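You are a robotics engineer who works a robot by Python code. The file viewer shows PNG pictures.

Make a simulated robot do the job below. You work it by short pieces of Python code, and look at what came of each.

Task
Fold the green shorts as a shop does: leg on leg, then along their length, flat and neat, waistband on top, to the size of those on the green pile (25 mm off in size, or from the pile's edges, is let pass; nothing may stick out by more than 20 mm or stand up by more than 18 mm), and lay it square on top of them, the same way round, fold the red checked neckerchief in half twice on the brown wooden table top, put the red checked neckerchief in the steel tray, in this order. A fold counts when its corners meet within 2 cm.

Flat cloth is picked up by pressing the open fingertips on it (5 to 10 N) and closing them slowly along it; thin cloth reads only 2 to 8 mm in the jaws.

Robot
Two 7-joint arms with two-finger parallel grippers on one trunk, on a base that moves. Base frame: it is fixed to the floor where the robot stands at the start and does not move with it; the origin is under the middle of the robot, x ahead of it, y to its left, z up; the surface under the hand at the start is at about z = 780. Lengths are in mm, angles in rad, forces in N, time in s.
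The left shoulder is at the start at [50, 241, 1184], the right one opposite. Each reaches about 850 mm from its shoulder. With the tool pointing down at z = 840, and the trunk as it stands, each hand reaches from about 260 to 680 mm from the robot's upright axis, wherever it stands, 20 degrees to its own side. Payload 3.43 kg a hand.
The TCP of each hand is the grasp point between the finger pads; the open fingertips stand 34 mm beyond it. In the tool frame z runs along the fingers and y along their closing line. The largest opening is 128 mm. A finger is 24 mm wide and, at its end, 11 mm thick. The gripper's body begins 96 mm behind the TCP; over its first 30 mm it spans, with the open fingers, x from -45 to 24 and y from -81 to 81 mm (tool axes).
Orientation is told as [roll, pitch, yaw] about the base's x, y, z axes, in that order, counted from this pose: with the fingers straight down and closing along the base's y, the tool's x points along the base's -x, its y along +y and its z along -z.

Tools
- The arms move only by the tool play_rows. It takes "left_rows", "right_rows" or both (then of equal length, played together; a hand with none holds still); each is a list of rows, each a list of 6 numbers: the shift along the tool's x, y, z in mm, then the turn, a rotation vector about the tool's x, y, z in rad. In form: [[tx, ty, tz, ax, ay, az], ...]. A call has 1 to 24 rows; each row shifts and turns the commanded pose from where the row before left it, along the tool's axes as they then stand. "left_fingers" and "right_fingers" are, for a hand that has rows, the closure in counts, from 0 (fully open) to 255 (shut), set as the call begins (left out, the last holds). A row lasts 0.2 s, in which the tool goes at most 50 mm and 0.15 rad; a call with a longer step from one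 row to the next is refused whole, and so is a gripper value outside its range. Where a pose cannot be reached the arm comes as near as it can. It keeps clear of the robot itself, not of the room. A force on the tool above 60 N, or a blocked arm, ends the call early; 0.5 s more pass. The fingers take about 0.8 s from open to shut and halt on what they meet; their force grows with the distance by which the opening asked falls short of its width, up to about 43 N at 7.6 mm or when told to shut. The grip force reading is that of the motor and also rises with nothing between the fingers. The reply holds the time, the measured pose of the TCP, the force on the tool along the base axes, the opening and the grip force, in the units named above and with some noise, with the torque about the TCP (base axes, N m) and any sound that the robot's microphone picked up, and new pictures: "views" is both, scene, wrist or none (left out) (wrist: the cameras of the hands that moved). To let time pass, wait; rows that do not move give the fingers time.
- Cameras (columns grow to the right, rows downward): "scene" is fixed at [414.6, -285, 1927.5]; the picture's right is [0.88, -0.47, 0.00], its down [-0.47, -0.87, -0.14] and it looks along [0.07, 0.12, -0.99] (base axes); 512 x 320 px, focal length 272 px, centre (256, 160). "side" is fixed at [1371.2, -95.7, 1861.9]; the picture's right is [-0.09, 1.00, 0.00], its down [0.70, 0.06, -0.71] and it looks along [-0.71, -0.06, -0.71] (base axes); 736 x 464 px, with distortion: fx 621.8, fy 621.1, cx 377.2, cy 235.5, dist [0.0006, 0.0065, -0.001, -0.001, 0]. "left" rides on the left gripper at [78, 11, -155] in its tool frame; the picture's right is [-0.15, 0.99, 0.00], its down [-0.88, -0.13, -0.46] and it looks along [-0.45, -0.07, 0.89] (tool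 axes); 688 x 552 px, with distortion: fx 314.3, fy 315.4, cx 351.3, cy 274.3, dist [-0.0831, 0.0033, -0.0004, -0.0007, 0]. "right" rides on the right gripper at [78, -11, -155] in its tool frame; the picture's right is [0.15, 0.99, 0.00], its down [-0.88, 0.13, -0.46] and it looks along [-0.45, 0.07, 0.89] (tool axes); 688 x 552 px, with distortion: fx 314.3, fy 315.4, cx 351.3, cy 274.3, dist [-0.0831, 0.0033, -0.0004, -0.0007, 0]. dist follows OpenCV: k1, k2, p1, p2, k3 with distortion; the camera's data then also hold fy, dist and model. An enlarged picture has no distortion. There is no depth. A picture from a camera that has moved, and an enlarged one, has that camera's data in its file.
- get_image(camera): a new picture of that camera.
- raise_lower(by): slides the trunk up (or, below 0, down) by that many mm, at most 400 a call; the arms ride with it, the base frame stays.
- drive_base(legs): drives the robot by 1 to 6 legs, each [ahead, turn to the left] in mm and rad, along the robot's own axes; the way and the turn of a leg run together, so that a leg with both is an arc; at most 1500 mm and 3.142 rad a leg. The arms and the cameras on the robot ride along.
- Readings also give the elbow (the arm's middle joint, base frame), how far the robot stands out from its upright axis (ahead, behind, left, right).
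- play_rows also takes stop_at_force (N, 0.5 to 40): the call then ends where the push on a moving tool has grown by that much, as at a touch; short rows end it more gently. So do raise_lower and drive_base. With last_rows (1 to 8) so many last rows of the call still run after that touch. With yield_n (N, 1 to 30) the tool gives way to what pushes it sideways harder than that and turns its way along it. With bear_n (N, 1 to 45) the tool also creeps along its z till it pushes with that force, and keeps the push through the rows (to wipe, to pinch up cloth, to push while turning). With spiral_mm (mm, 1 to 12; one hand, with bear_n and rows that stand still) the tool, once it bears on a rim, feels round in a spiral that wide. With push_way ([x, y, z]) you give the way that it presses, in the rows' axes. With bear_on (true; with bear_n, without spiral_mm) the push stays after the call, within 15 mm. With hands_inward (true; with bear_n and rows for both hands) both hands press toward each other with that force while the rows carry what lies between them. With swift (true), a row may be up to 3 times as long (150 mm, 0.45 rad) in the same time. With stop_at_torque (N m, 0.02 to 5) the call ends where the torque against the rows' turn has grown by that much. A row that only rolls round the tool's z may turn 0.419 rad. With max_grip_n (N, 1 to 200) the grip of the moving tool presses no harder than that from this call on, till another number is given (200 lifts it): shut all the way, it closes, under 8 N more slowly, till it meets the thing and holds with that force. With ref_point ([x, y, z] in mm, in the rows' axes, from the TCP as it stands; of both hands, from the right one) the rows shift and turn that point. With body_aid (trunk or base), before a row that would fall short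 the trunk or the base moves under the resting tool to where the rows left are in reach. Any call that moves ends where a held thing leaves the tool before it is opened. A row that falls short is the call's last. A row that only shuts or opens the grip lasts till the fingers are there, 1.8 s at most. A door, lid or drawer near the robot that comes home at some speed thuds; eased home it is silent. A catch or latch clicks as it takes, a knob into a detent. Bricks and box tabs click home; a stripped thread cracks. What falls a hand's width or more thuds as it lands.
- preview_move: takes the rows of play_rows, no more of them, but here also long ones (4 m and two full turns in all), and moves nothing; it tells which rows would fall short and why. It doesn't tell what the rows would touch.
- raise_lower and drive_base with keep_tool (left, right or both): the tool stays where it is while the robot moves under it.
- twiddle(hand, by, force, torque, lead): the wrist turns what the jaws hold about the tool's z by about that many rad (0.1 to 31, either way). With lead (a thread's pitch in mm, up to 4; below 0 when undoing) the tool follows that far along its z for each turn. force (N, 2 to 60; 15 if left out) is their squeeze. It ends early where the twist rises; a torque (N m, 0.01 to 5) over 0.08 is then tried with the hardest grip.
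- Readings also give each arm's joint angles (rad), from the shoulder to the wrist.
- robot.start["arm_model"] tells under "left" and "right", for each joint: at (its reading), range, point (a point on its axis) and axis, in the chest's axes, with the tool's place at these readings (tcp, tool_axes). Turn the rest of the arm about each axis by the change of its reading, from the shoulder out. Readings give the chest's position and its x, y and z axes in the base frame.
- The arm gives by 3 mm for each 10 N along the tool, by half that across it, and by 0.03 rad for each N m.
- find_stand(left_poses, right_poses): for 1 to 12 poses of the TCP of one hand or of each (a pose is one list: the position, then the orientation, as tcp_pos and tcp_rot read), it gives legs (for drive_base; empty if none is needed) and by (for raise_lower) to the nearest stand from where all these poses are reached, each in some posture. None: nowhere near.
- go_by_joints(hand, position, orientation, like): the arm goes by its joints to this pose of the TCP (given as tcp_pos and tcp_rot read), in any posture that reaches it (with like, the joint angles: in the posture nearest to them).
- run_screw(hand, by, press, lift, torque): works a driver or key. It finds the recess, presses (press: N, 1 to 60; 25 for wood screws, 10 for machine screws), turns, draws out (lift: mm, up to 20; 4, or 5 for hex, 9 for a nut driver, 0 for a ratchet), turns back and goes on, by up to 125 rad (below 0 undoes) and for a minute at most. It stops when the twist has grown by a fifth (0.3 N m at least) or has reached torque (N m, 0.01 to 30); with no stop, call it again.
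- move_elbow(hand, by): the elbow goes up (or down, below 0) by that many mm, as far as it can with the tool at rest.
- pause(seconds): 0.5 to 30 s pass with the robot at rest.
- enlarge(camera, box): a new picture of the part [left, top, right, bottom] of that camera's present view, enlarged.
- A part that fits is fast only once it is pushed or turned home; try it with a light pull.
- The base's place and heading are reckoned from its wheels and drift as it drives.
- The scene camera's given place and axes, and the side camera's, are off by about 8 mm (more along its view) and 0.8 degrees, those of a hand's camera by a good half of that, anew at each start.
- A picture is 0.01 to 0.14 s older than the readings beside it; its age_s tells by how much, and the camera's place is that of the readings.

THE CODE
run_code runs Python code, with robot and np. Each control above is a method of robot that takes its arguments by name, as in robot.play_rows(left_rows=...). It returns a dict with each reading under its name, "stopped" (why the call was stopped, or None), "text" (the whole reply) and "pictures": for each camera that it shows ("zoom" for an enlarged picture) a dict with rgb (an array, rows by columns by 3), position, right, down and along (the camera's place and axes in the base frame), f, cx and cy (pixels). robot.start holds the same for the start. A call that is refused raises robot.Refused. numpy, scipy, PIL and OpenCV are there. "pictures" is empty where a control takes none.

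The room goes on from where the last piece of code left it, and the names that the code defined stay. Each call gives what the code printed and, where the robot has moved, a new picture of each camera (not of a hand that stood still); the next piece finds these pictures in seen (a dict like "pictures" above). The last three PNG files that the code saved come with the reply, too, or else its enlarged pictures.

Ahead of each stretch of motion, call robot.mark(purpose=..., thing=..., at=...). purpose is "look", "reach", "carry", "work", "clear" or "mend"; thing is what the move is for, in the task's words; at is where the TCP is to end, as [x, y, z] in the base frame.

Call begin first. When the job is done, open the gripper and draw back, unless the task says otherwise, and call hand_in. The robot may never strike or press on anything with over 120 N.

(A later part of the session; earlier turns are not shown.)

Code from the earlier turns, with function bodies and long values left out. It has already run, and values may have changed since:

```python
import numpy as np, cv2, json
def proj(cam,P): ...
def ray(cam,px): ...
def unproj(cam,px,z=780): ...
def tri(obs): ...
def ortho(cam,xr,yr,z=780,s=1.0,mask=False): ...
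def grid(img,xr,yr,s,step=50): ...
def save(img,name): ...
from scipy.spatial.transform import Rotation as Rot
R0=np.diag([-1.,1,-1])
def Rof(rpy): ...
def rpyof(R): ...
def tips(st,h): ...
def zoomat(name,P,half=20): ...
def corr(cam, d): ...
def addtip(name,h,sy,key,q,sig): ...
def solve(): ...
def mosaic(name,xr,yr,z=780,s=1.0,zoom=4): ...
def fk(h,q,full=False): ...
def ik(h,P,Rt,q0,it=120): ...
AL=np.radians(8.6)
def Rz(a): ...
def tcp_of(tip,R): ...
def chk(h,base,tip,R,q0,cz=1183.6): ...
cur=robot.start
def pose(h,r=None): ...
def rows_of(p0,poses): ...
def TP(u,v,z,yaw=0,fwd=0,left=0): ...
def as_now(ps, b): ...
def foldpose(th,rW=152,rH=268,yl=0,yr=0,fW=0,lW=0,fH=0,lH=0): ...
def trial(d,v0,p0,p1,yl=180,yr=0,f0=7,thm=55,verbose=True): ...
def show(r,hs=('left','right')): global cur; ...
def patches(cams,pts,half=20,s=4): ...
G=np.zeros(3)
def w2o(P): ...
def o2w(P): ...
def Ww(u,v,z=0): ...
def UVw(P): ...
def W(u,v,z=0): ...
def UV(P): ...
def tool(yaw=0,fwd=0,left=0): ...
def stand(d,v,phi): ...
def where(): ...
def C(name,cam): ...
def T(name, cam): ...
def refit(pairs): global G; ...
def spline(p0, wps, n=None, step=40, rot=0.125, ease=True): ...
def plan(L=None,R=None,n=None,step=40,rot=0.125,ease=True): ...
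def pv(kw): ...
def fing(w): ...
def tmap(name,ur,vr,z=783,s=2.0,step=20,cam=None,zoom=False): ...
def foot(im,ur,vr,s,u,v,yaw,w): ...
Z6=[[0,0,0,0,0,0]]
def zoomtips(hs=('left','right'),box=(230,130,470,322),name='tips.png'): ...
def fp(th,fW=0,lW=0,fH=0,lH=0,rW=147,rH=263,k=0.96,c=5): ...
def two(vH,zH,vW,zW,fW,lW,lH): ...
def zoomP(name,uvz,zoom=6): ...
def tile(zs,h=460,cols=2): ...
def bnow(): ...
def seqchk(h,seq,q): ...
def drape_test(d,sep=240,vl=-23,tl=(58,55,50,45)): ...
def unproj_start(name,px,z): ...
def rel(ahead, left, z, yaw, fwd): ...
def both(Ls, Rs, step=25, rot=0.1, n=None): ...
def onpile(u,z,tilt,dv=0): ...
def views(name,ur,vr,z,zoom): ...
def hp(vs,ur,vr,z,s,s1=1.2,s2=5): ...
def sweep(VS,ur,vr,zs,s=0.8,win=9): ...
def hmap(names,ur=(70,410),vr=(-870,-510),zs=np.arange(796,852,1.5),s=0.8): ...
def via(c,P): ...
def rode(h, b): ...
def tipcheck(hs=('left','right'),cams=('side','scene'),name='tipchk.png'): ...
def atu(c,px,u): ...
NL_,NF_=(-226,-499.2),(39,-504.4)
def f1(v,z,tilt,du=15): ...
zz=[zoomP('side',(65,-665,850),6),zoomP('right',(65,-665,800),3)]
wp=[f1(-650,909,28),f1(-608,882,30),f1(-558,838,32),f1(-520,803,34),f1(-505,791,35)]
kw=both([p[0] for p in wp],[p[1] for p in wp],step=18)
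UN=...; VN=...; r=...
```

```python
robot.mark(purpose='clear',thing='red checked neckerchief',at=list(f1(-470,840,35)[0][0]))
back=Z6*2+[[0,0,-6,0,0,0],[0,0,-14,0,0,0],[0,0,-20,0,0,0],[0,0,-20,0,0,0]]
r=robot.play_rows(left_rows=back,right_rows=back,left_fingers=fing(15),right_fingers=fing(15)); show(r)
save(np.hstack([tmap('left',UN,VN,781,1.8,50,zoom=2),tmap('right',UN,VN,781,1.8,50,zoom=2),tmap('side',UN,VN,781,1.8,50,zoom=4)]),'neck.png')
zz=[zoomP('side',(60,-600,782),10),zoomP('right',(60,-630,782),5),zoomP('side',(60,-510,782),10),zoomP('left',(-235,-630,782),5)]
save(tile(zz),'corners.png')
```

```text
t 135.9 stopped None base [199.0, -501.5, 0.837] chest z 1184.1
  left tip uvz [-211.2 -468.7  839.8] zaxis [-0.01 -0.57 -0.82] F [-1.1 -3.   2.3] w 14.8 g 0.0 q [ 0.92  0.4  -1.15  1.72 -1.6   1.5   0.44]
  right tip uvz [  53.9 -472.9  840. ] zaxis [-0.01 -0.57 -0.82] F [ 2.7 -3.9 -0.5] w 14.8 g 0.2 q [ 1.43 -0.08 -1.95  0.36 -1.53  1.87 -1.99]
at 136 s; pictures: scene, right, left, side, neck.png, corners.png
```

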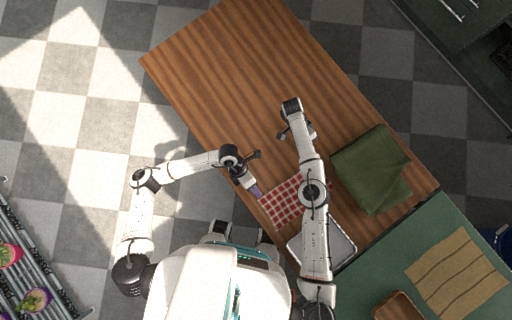

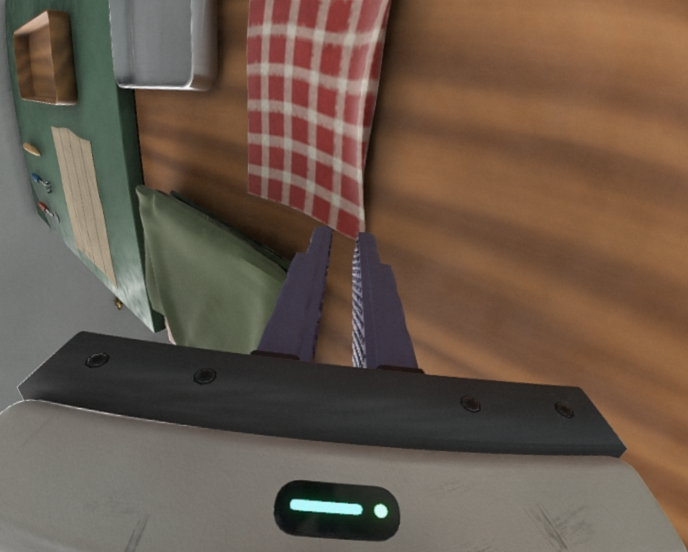

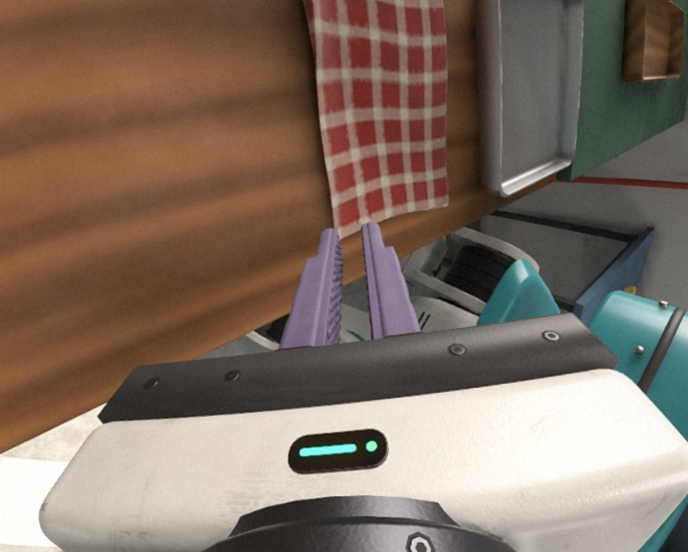

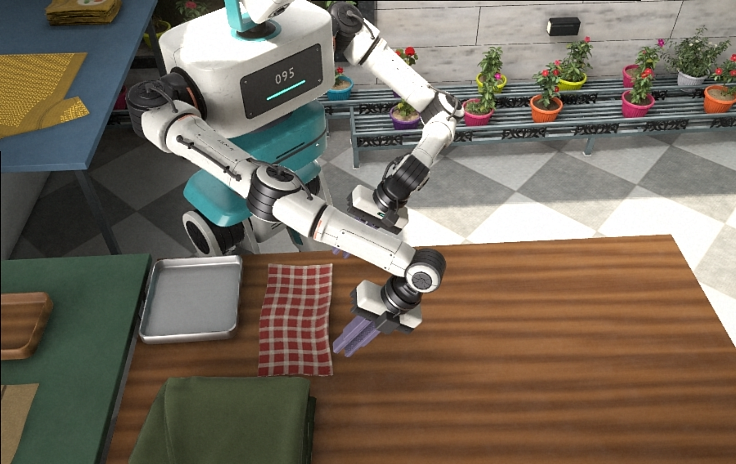

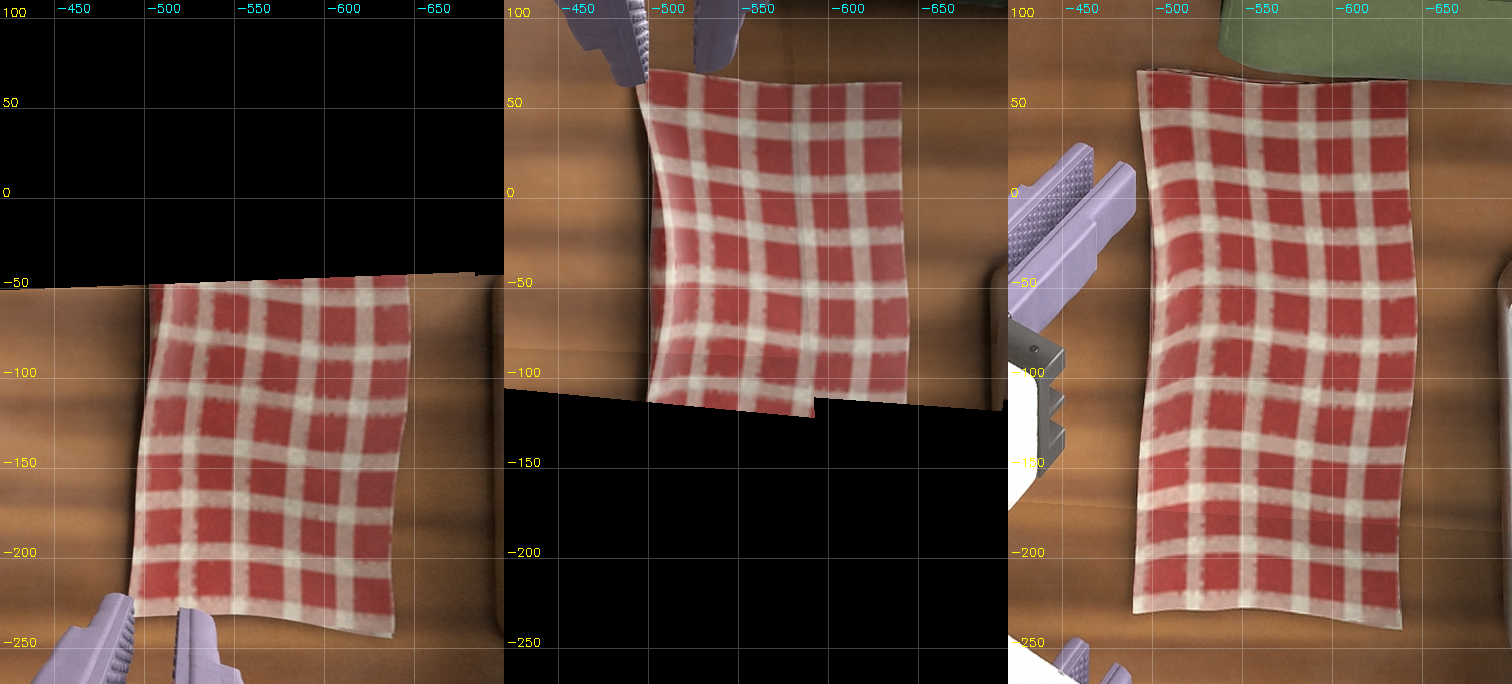

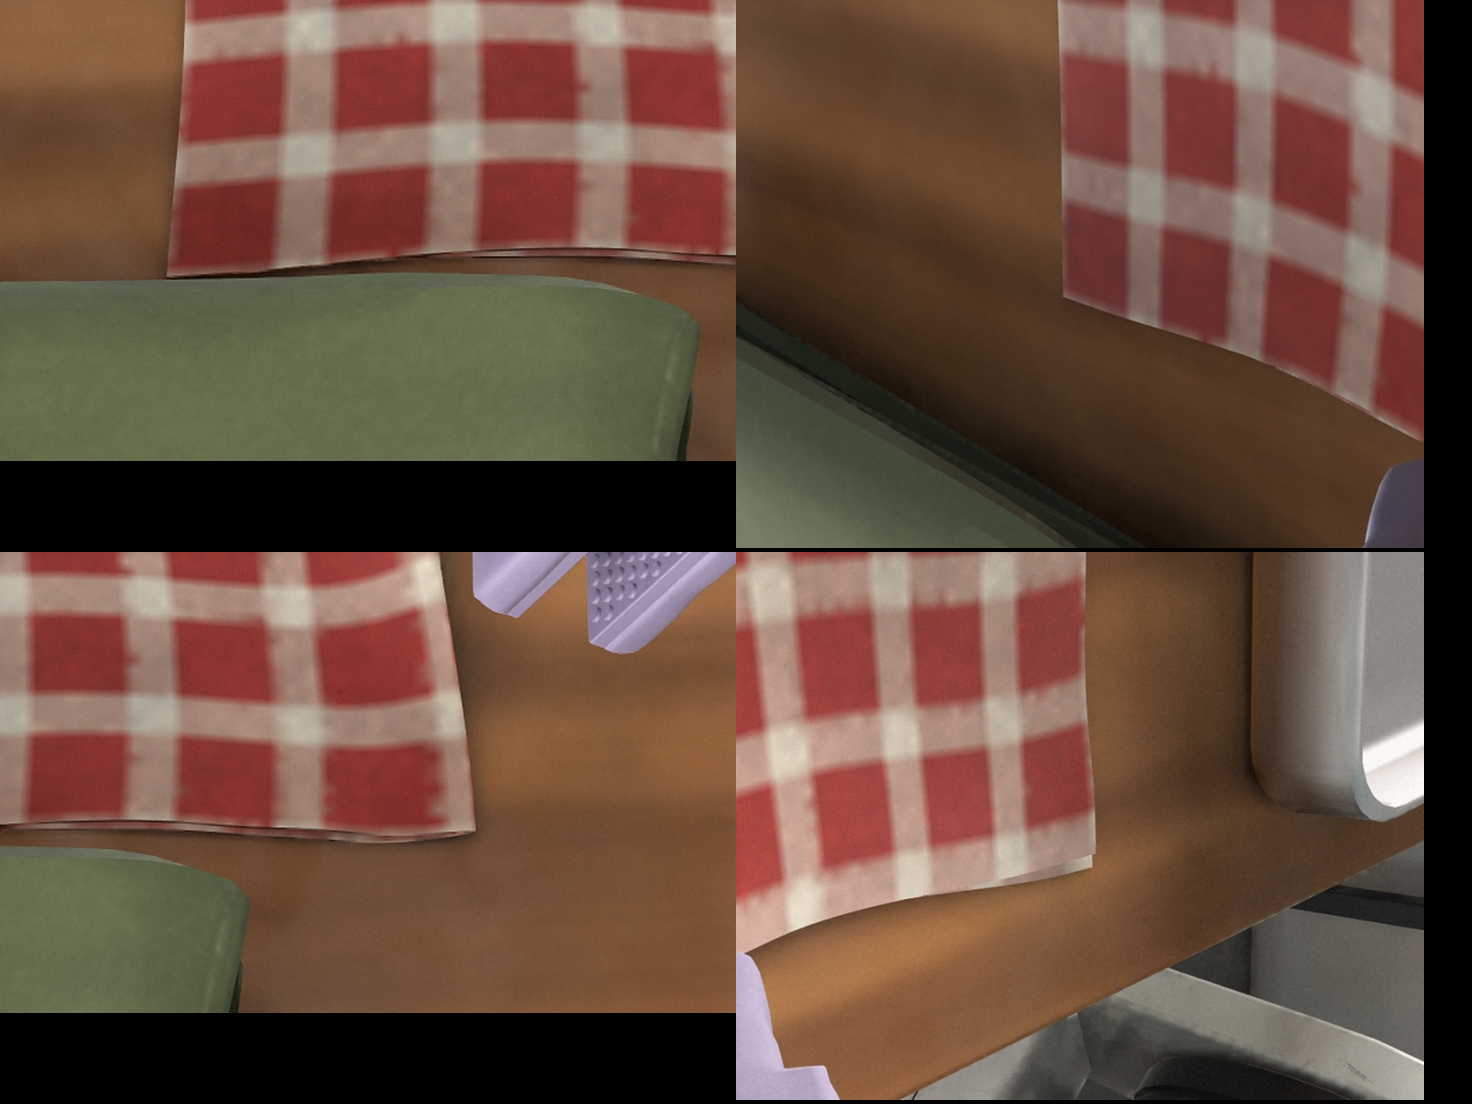

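```python
HS=48; SP=12
def pair(u,v,z,t=0,a=-3,hs=None,s=None):
    hs=HS if hs is None else hs; s=SP if s is None else s
    B=Rz(AL+G[2]+np.radians(a))@Rot.from_euler('y',-np.radians(t)).as_matrix(); out=[]
    for sg in(1,-1):
        R=B@Rot.from_euler('x',-sg*np.radians(s)).as_matrix()@Rz(np.radians(-90))@R0
        out.append((tcp_of(W(u,v,z)+B@np.array([0,sg*hs,0]),R),R))
    return out
hov=pair(-83.4,-568,815)
L=[TP(-150,-480,865,222,0,-22),hov[0]]; R=[TP(0,-560,865,-45,0,-10),hov[1]]
kw=plan(L=L,R=R,step=35)
pv(kw)
def test(seq,lab):
    print(lab,end=' ')
    return pv(dict(left_rows=rows_of(pose('left'),L+[as_now(p[0],b) for b,p in seq]),right_rows=rows_of(pose('right'),R+[as_now(p[1],b) for b,p in seq])))
b0=bnow()
for ue,ve in[(-75,-440),(-60,-420),(-90,-460)]:
    seq=[(b0,pair(-83.4,-568,779)),(b0,pair(-20,-520,860,12)),(b0,pair(ue+160,ve,925,27)),(b0,pair(ue+70,ve,850,30)),(b0,pair(ue,ve,793,32)),(b0,pair(ue-25,ve,835,25)),(b0,pair(ue+5,ve,780,0)),(b0,pair(ue+20,ve-30,960,5))]
    test(seq,f'toward {ue} {ve}')
    for h,i in(('left',0),('right',1)): 
        if ue==-75: seqchk(h,[(b0,(L,R)[i][0]),(b0,(L,R)[i][1])]+[(b,p[i]) for b,p in seq],cur[h+'_joint angles'])
```

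```text
preview 18 rows 14.5 0.117 every row is in reach
toward -75 -440 preview 10 rows 182.7 0.918 every row is in reach
   left [ 1.1   0.15 -1.21  1.55 -1.73  1.61  1.33] 0 [436.  -5. -68.]
   left [ 1.12 -0.2  -1.31  1.13 -1.94  1.58  2.06] 0 [ 436. -116. -104.]
   left [ 1.07 -0.21 -1.34  1.07 -1.97  1.51  2.02] 0 [ 436. -117. -140.]
   left [ 1.2  -0.14 -1.23  1.11 -1.96  1.46  1.94] 0 [475. -83. -65.]
   left [ 1.34 -0.21 -1.09  0.71 -1.93  1.25  1.57] 0 [560. -46. -23.]
   left [ 1.06  0.16 -1.18  1.38 -2.07  1.18  1.82] 0 [ 483.   21. -105.]
   left [ 0.89  0.37 -1.23  1.65 -2.19  1.07  1.89] 0 [ 424.   72. -167.]
   left [ 0.99  0.38 -1.2   1.72 -2.08  1.28  1.96] 0 [ 425.   68. -109.]
   left [ 1.15 -0.07 -1.28  0.9  -1.89  1.51  1.72] 0 [ 529.  -28. -139.]
   left [ 1.39 -0.07 -1.13  1.12 -1.77  1.73  1.93] 0 [504. -44.  39.]
   right [ 1.64  0.76 -1.83  1.77 -1.54  1.53 -0.65] 0 [ 463. -204.  -53.]
   right [ 1.46  1.24 -1.9   2.37 -2.    1.11  0.41] 0 [ 293. -268. -105.]
   right [ 1.38  1.2  -1.94  2.32 -2.11  1.04  0.44] 0 [ 293. -268. -141.]
   right [ 1.57  1.07 -1.83  2.29 -2.03  1.28  0.46] 0 [ 332. -235.  -65.]
   right [ 1.68  0.83 -1.78  1.97 -2.07  1.39  0.36] 0 [ 417. -197.  -23.]
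   right [ 1.52  0.66 -1.9   2.14 -2.34  1.5   0.75] 0 [ 339. -130. -105.]
   right [ 1.36  0.45 -1.99  2.14 -2.5   1.63  0.99] 0 [ 280.  -80. -167.]
   right [ 1.43  0.5  -1.86  2.24 -2.31  1.62  0.96] 0 [ 282.  -83. -109.]
   right [ 1.36  0.78 -1.79  1.98 -1.96  1.11  0.48] 0 [ 386. -179. -140.]
   right [ 1.73  0.92 -1.61  2.18 -1.61  1.44  0.45] 0 [ 361. -196.   39.]
toward -60 -420 preview 10 rows 182.7 0.918 every row is in reach
toward -90 -460 preview 10 rows 182.7 0.918 every row is in reach
at 136 s; pictures: scene, side
```

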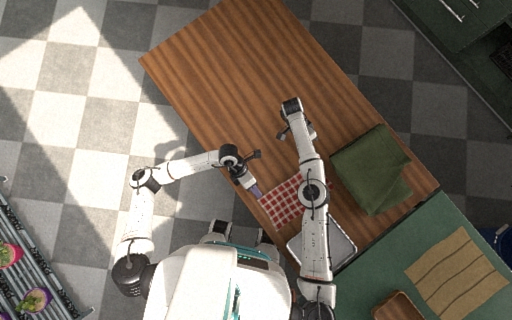

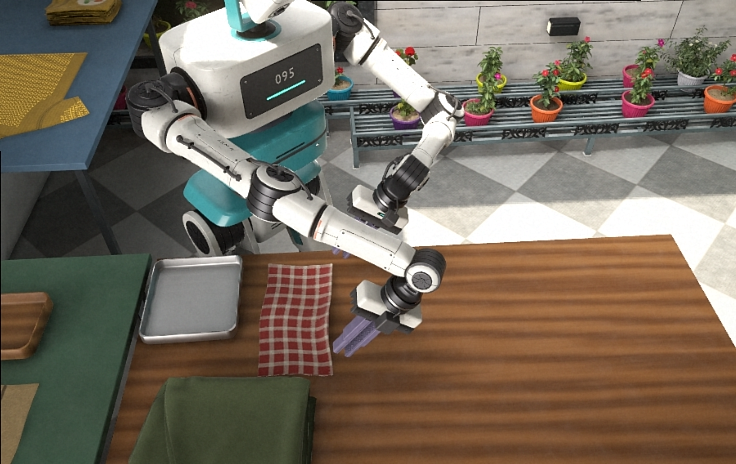

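```python
def handpts(h,w):
    sy=1 if h=='left' else -1
    boxes=[((-12,12),(-w/2-11,w/2+11),(-96,34)),((-24,24),(-81,81),(-155,-96)),((-46,-20),(-25,25),(-160,-96)),((-45,45),(-45,45),(-280,-155)),((40,102),(sy*11-20,sy*11+20),(-192,-140))]
    P=[]
    for b in boxes:
        g=np.meshgrid(*[np.linspace(a,c,max(2,int((c-a)/9)+1)) for a,c in b]); P.append(np.stack([x.ravel() for x in g],1))
    return np.vstack(P)
from scipy.spatial import cKDTree
def gap(kw,w=50):
    st_={h:list(pose(h)) for h in('left','right')}; HP={h:handpts(h,w) for h in st_}; out=[]
    for i in range(len(kw['left_rows'])):
        Q={}
        for h in st_:
            row=np.array(kw[h+'_rows'][i]); P,R=st_[h]; st_[h]=[P+R@row[:3],R@Rot.from_rotvec(row[3:]).as_matrix()]
            Q[h]=HP[h]@st_[h][1].T+st_[h][0]
        out.append(cKDTree(Q['left']).query(Q['right'])[0].min())
    return np.array(out).round(0)
g=gap(kw); print(g)
if g.min()>15:
    robot.mark(purpose='reach',thing='red checked neckerchief',at=list(pair(-83.4,-568,784)[0][0]))
    r=robot.play_rows(**kw,left_fingers=fing(52),right_fingers=fing(52)); show(r)
    ims=[]
    for n in('left','right','side'):
        im=tmap(n,UN,VN,782,1.8,50,zoom=2 if n!='side' else 4)
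        foot(im,UN,VN,1.8,-80.9,-520,87,52); foot(im,UN,VN,1.8,-85.9,-616,87,52); ims.append(im)
    save(np.hstack(ims),'neck.png')
```

```text
[54. 45. 39. 34. 33. 40. 23.  9.  4.  3.  2.  2.  2. 12. 12. 17. 21. 26.]
at 136 s; pictures: none, as the robot has not moved
```

```python
wide=pair(-83.4,-568,835,hs=70)
L=[TP(-170,-450,865,215,0,-25),TP(-115,-465,855,250,0,-16),wide[0],hov[0]]; R=[TP(30,-570,870,-35,0,-10),TP(-40,-640,858,-72,0,6),wide[1],hov[1]]
kw=both(L,R,n=20)
g=gap(kw); print(g)
if pv(kw) and g.min()>15:
    robot.mark(purpose='reach',thing='red checked neckerchief',at=list(pair(-83.4,-568,784)[0][0]))
    r=robot.play_rows(**kw,left_fingers=fing(52),right_fingers=fing(52)); show(r)
    ims=[]
    for n in('left','right','side'):
        im=tmap(n,UN,VN,782,1.8,50,zoom=2 if n!='side' else 4)
        foot(im,UN,VN,1.8,-80.9,-520,87,52); foot(im,UN,VN,1.8,-85.9,-616,87,52); ims.append(im)
    save(np.hstack(ims),'neck.png')
```

```text
[58. 54. 53. 56. 68. 78. 71. 68. 73. 75. 74. 77. 85. 93. 85. 76. 70. 58. 41. 26.]
preview 20 rows 22.3 0.127 every row is in reach
t 140.4 stopped None base [199.0, -501.5, 0.837] chest z 1184.3
  left tip uvz [ -80.6 -520.7  814.1] zaxis [-0.02 -0.21 -0.98] F [-0.6  1.1  2.5] w 52.0 g 0.1 q [ 1.13 -0.2  -1.33  1.14 -1.92  1.57  2.07]
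  right tip uvz [ -86.4 -615.3  814.4] zaxis [ 0.02  0.2  -0.98] F [ 1.8 -1.9 -0.6] w 52.0 g 0.0 q [ 1.48  1.24 -1.93  2.39 -2.02  1.11  0.43]
at 140 s; pictures: scene, right, left, side, neck.png
```

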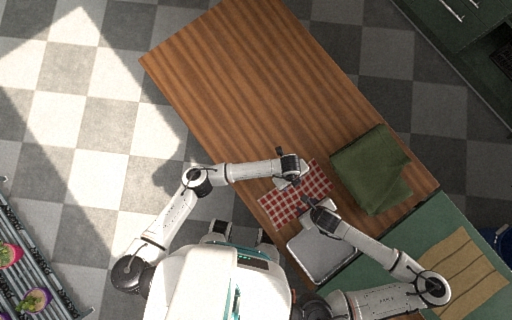

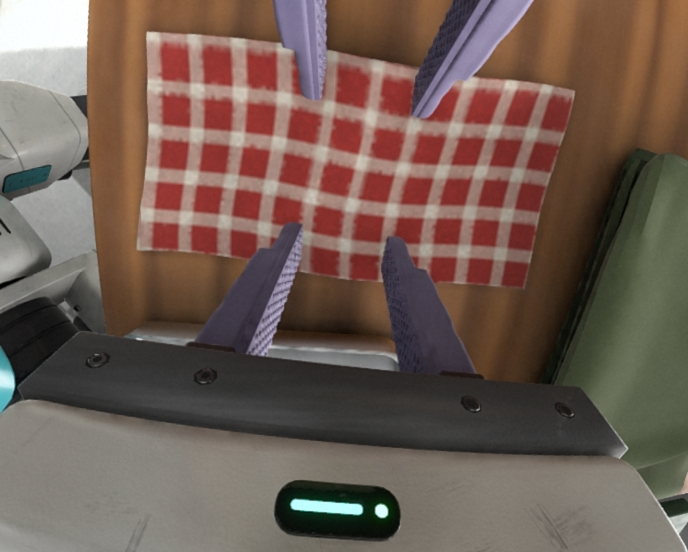

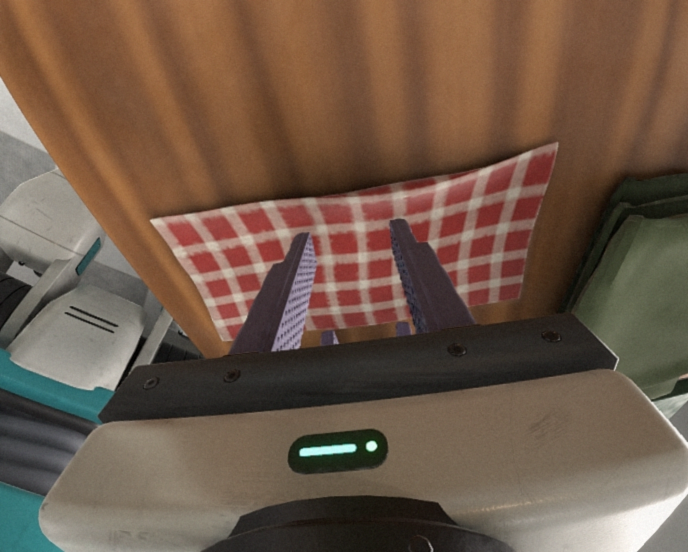

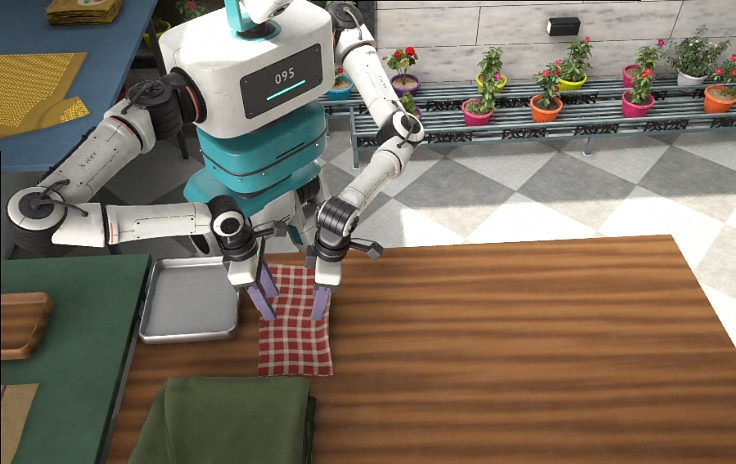

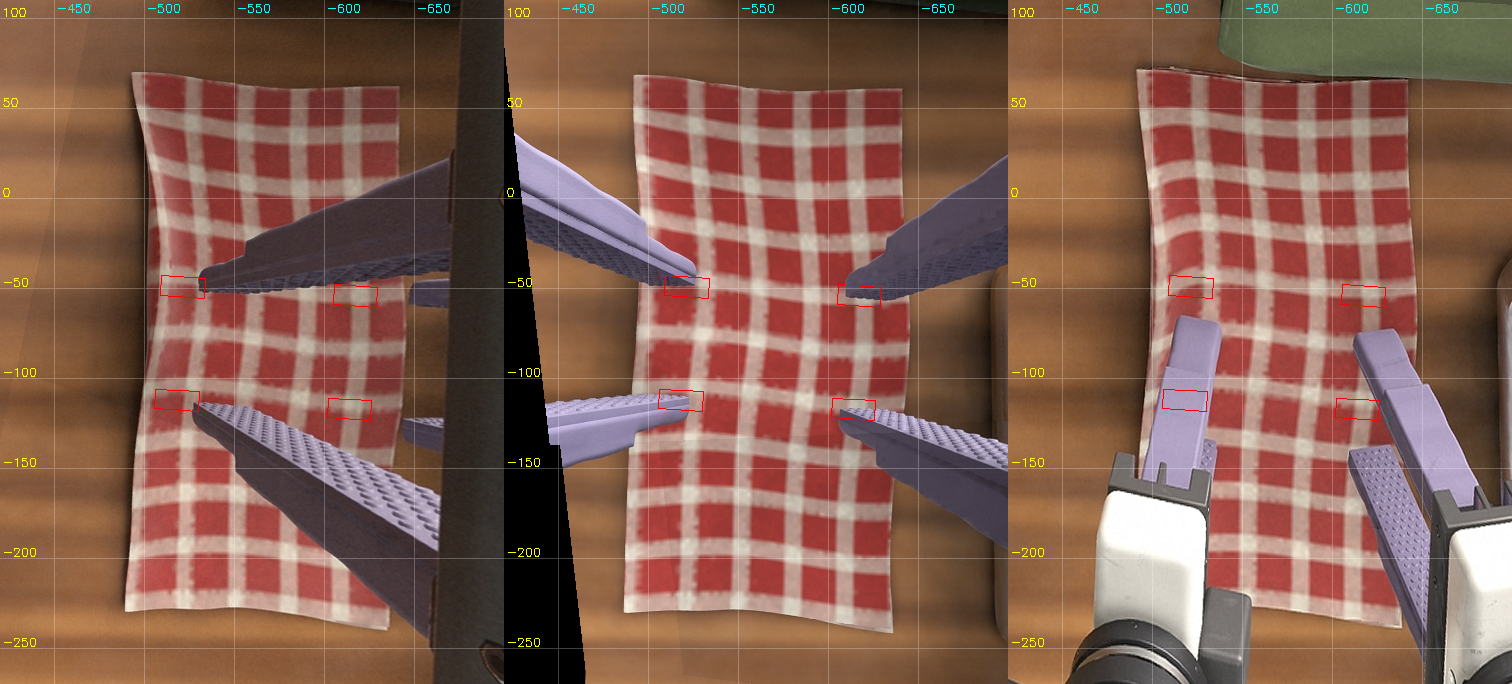

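```python
p=pair(-85.2,-568,785,a=-3.6)
r=robot.play_rows(**both([p[0]],[p[1]],n=3)); show(r)
robot.mark(purpose='work',thing='red checked neckerchief',at=list(p[0][0]))
r=robot.play_rows(left_rows=Z6*6,right_rows=Z6*6,bear_n=9); show(r)
def close_slowly(ws,shl=0):
    for w in ws:
        r=robot.play_rows(left_rows=[[0,shl,0,0,0,0]],right_rows=[[0,shl,0,0,0,0]],left_fingers=fing(w),right_fingers=fing(w),bear_n=9)
    show(r)
    r=robot.play_rows(left_rows=[[0,shl,0,0,0,0]]+Z6*3,right_rows=[[0,shl,0,0,0,0]]+Z6*3,left_fingers=255,right_fingers=255,bear_n=8); show(r)
if min(r['left_ft_force'][2],r['right_ft_force'][2])>7:
    close_slowly((43,34,25,15))
    save(np.hstack([tmap(n,UN,VN,782,1.8,50,zoom=2 if n!='side' else 4) for n in('left','right','side')]),'neck.png')
```

```text
t 141.4 stopped None base [199.0, -501.5, 0.837] chest z 1184.3
  left tip uvz [ -82.6 -519.4  785.6] zaxis [-0.01 -0.21 -0.98] F [-0.2 -1.1  1.3] w 52.0 g 0.2 q [ 1.09 -0.19 -1.36  1.11 -1.94  1.52  2.04]
  right tip uvz [ -88.8 -615.4  785.1] zaxis [ 0.02  0.21 -0.98] F [1.6 1.  1.3] w 52.0 g 0.1 q [ 1.4   1.21 -1.95  2.35 -2.12  1.05  0.48]
t 142.7 stopped None base [199.0, -501.5, 0.837] chest z 1184.3
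  left tip uvz [ -82.5 -520.2  783.5] zaxis [-0.01 -0.2  -0.98] F [-1.   0.5  9. ] w 52.0 g 0.0 q [ 1.08 -0.2  -1.37  1.11 -1.95  1.51  2.04]
  right tip uvz [ -88.7 -615.   783.4] zaxis [ 0.02  0.21 -0.98] F [ 1.2 -2.4  8.8] w 52.0 g 0.0 q [ 1.39  1.2  -1.95  2.34 -2.12  1.05  0.48]
t 147.2 stopped None base [199.0, -501.5, 0.837] chest z 1184.3
  left tip uvz [ -82.7 -521.7  783.6] zaxis [-0.02 -0.21 -0.98] F [ 0.1 -1.5  6.3] w 14.0 g 3.6 q [ 1.09 -0.2  -1.37  1.1  -1.94  1.51  2.03]
  right tip uvz [ -88.8 -613.3  783.4] zaxis [ 0.02  0.21 -0.98] F [ 0.8 -2.3 11.9] w 14.6 g 0.1 q [ 1.38  1.2  -1.95  2.34 -2.12  1.04  0.47]
t 153.1 stopped None base [199.0, -501.5, 0.837] chest z 1184.3
  left tip uvz [ -82.3 -522.7  784.1] zaxis [-0.02 -0.21 -0.98] F [ 0.3 -1.6 10.8] w 7.0 g 12.4 q [ 1.09 -0.21 -1.37  1.1  -1.94  1.51  2.03]
  right tip uvz [ -88.5 -613.2  783.6] zaxis [ 0.02  0.21 -0.98] F [1.4 1.5 7.1] w 6.6 g 5.5 q [ 1.38  1.21 -1.94  2.34 -2.13  1.04  0.48]
at 153 s; pictures: scene, right, left, side, neck.png
```

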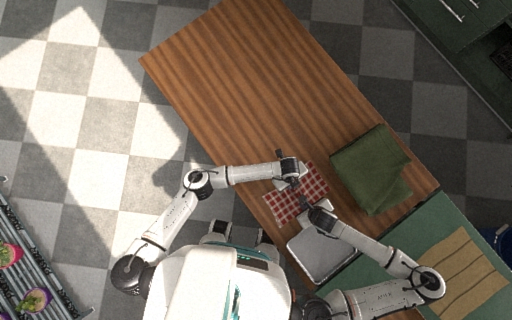

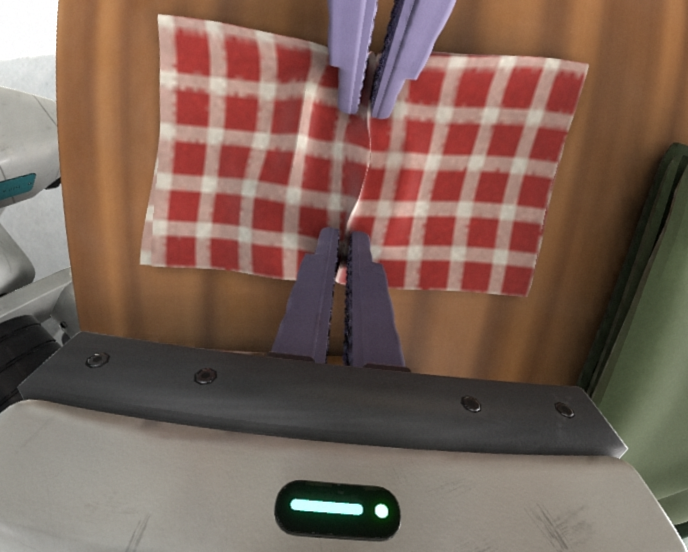

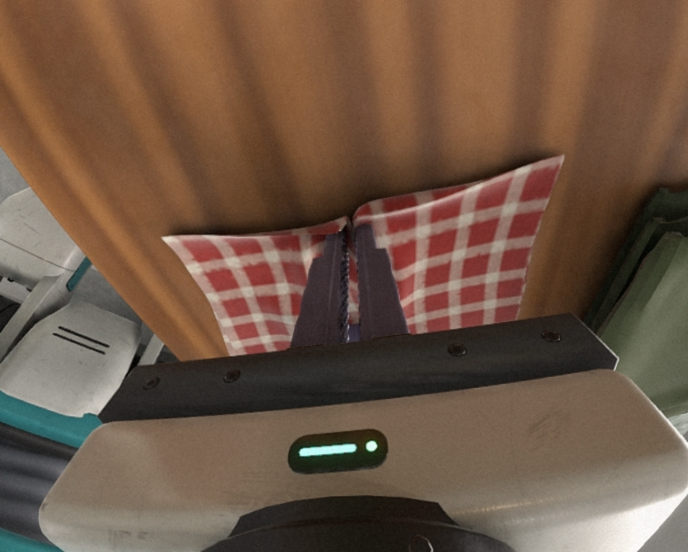

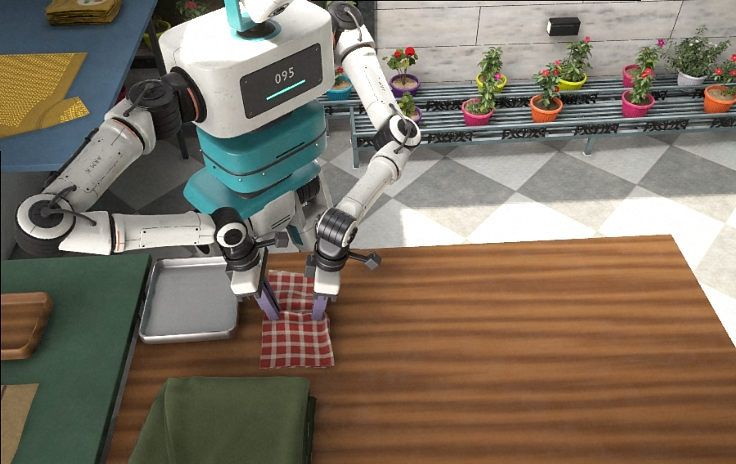

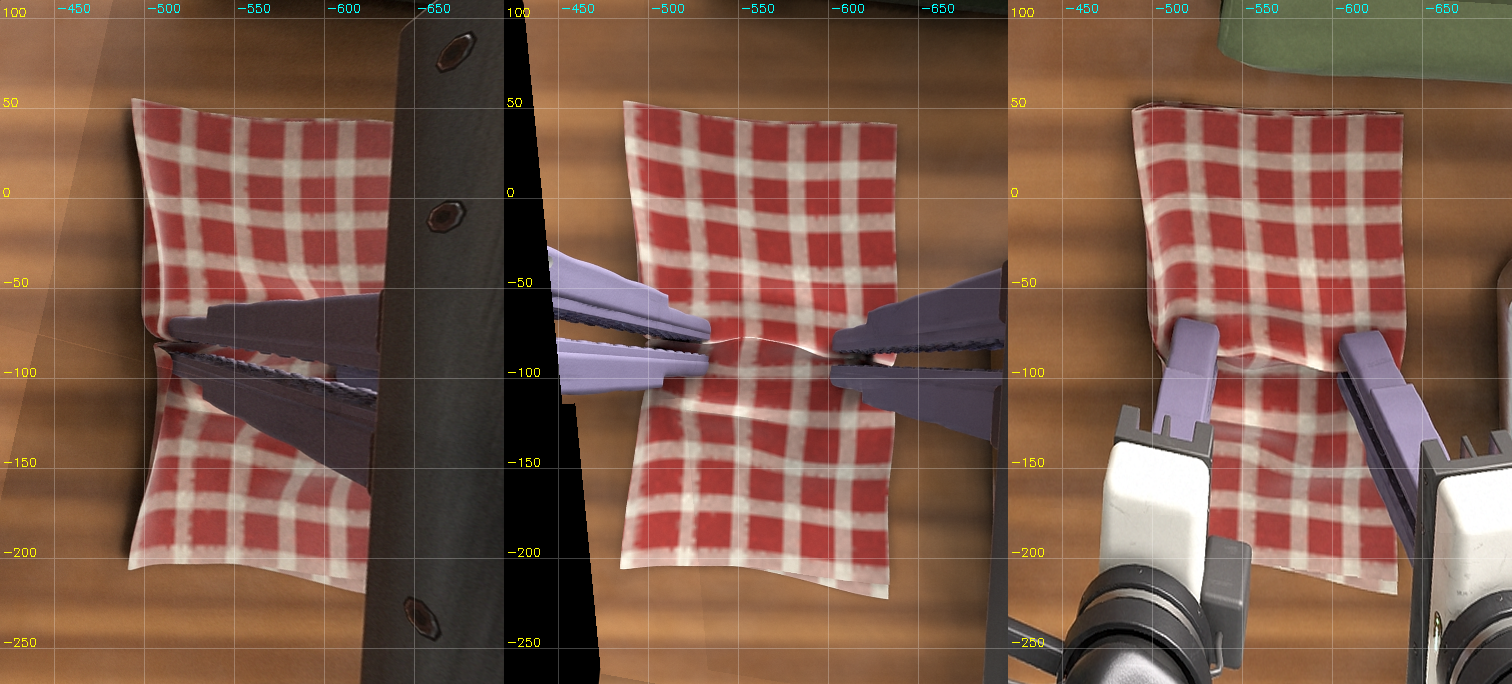

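```python
HS=46.5
r=robot.play_rows(left_rows=Z6*2,right_rows=Z6*2); show(r)
wp=[pair(-80,-566,803,1,-3.6),pair(-40,-552,860,9,-3.6),pair(25,-505,915,21,-3.6),pair(68,-462,930,27,-3.6)]
kw=both([p[0] for p in wp],[p[1] for p in wp],step=21)
print(gap(kw,6))
if pv(kw) and min(r['left_gripper_force'],r['right_gripper_force'])>20:
    robot.mark(purpose='work',thing='red checked neckerchief',at=list(pair(-90,-460,793,32)[0][0]))
    r=robot.play_rows(**kw); show(r)
    zz=[zoomP('side',(70,-460,860),5),zoomP('right',(70,-460,860),2)]
    save(tile(zz),'hang.png')
```

```text
t 153.6 stopped None base [199.0, -501.5, 0.837] chest z 1184.3
  left tip uvz [ -82.3 -522.7  784.1] zaxis [-0.02 -0.21 -0.98] F [ 0.8 -1.8 10. ] w 7.0 g 12.2 q [ 1.09 -0.21 -1.37  1.1  -1.94  1.51  2.03]
  right tip uvz [ -88.4 -613.1  783.5] zaxis [ 0.02  0.21 -0.98] F [1.2 1.1 8.1] w 6.6 g 5.1 q [ 1.38  1.21 -1.94  2.34 -2.13  1.04  0.48]
[23. 24. 24. 24. 23. 23. 23. 23. 23. 23. 23. 23. 23. 23.]
preview 14 rows 22.4 0.049 every row is in reach
at 154 s; pictures: scene, side
```

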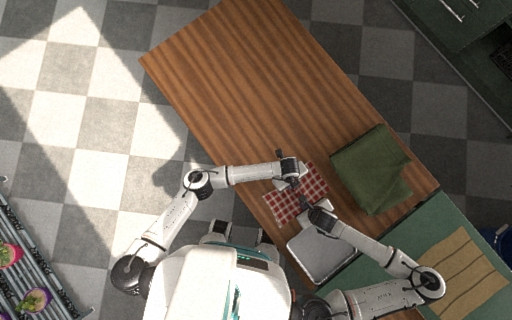

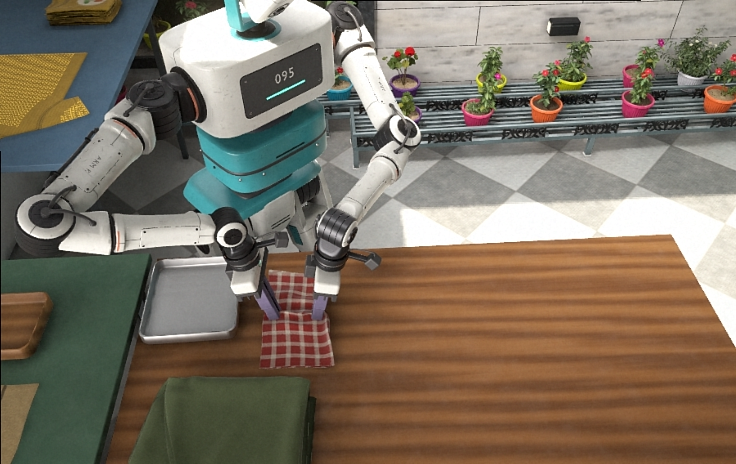

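```python
r=robot.play_rows(left_rows=Z6*2,right_rows=Z6*2,left_fingers=255,right_fingers=255); show(r); print(r['text'])
zoomtips(box=(250,140,450,300))
```

```text
t 154.1 stopped None base [199.0, -501.5, 0.837] chest z 1184.3
  left tip uvz [ -82.3 -522.7  784.1] zaxis [-0.02 -0.21 -0.98] F [ 0.6 -1.7  9.9] w 7.0 g 12.3 q [ 1.09 -0.21 -1.37  1.1  -1.94  1.51  2.03]
  right tip uvz [ -88.4 -613.1  783.5] zaxis [ 0.02  0.21 -0.98] F [1.3 1.2 8.1] w 6.6 g 5.7 q [ 1.38  1.21 -1.94  2.34 -2.13  1.04  0.48]
time: 154.1
left_tcp_pos: [580.3, -307.5, 817.4]
left_tcp_rot: [-0.002, -0.209, -1.506]
left_ft_force: [0.6, -1.7, 9.9]
left_mean force: [0.71, -1.77, 9.96]
left_torque: [0.04, 0.07, -0.13]
left_width: 7.0
left_gripper_force: 12.3
left_joint angles: [1.087, -0.206, -1.368, 1.096, -1.941, 1.511, 2.033]
left_elbow: [295.0, -157.0, 1049.0]
right_tcp_pos: [586.9, -412.3, 816.7]
right_tcp_rot: [0.0, 0.216, -1.508]
right_ft_force: [1.3, 1.2, 8.1]
right_mean force: [1.25, 1.16, 8.11]
right_torque: [-0.06, 0.13, 0.06]
right_width: 6.6
right_gripper_force: 5.7
right_joint angles: [1.381, 1.206, -1.944, 2.344, -2.128, 1.044, 0.482]
right_elbow: [710.0, -718.0, 1153.0]
left joints allow a turn about the tool's z of: [5.061, -0.873]
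right joints allow a turn about the tool's z of: [2.618, -3.665]
trunk travel left (down, up): [-356.0, 45.0]
robot x, y, heading: [199.0, -501.5, 0.837]
stands out: [500.0, 280.0, 300.0, 590.0]
chest position: [201.5, -499.2, 1184.3]
chest axes: [[0.6659, 0.746, 0.0011], [-0.746, 0.6659, -0.0006], [-0.0011, -0.0004, 1.0]]
at 154 s; pictures: scene, side, tips.png
```

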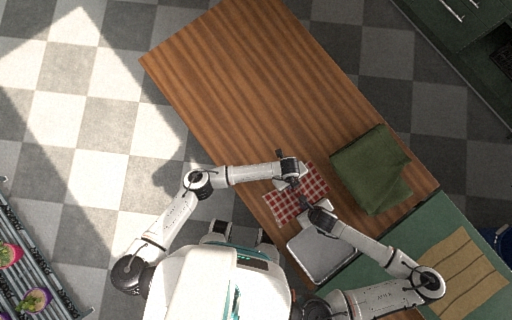

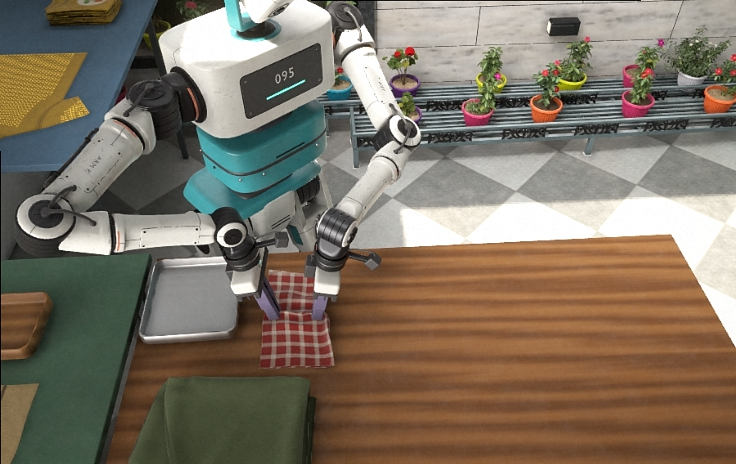

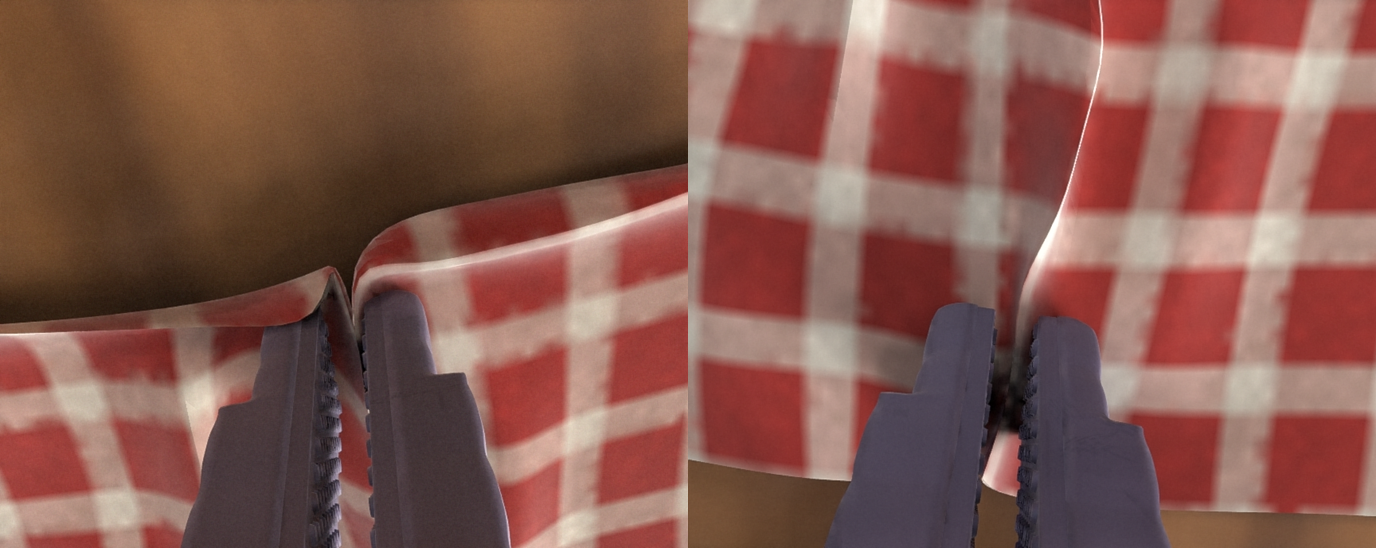

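```python
robot.mark(purpose='work',thing='red checked neckerchief',at=list(pair(-90,-460,793,32)[0][0]))
kw=both([p[0] for p in wp],[p[1] for p in wp],step=21)
r=robot.play_rows(**{k:v[:2] for k,v in kw.items()}); show(r)
if min(r['left_gripper_force'],r['right_gripper_force'])>10 and min(r['left_width'],r['right_width'])>3:
    r=robot.play_rows(**{k:v[2:] for k,v in kw.items()}); show(r)
    zz=[zoomP('side',(70,-460,860),5),zoomP('right',(70,-460,860),2)]
    save(tile(zz),'hang.png')
```

```text
t 155.1 stopped None base [199.0, -501.5, 0.837] chest z 1184.2
  left tip uvz [ -75.5 -516.9  802.1] zaxis [ 0.01 -0.21 -0.98] F [-1.  -1.6  1. ] w 2.2 g 42.9 q [ 1.11 -0.19 -1.35  1.13 -1.93  1.52  2.05]
  right tip uvz [ -81.2 -613.5  802.1] zaxis [ 0.04  0.2  -0.98] F [-0.7  0.6 -2.4] w 1.8 g 43.1 q [ 1.42  1.22 -1.91  2.37 -2.08  1.1   0.46]
at 155 s; pictures: scene, right, left, side
```

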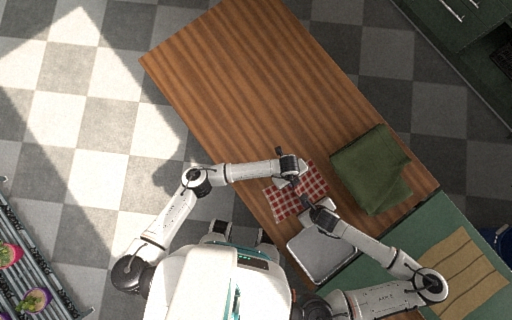

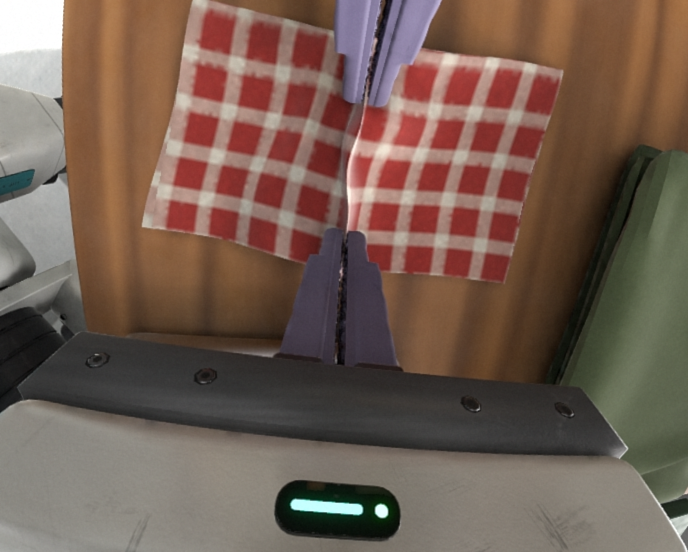

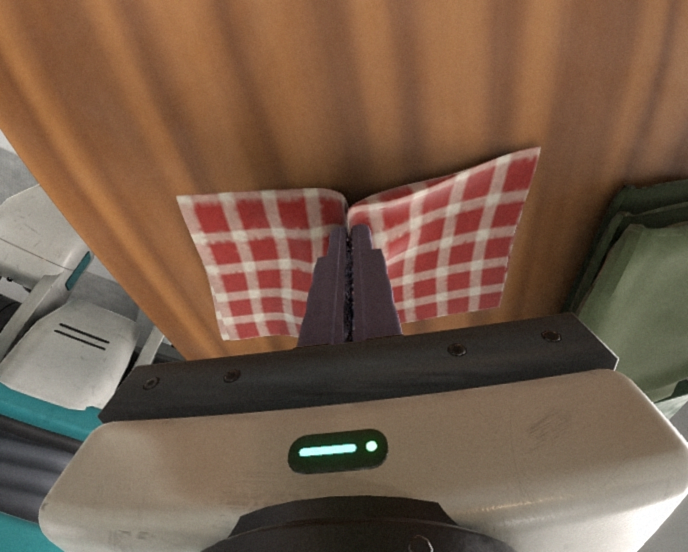

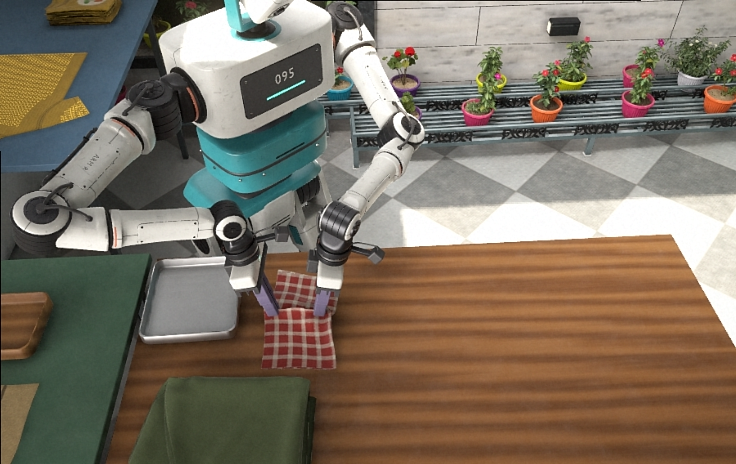

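```python
save(np.hstack([tmap(n,UN,VN,781,1.8,50,zoom=2 if n!='side' else 4) for n in('left','right','side')]),'neck.png')
zz=[zoomP('side',(-80,-630,800),10),zoomP('right',(-85,-630,800),5)]
save(tile(zz),'hang.png')
```

```text
at 155 s; pictures: neck.png, hang.png
```

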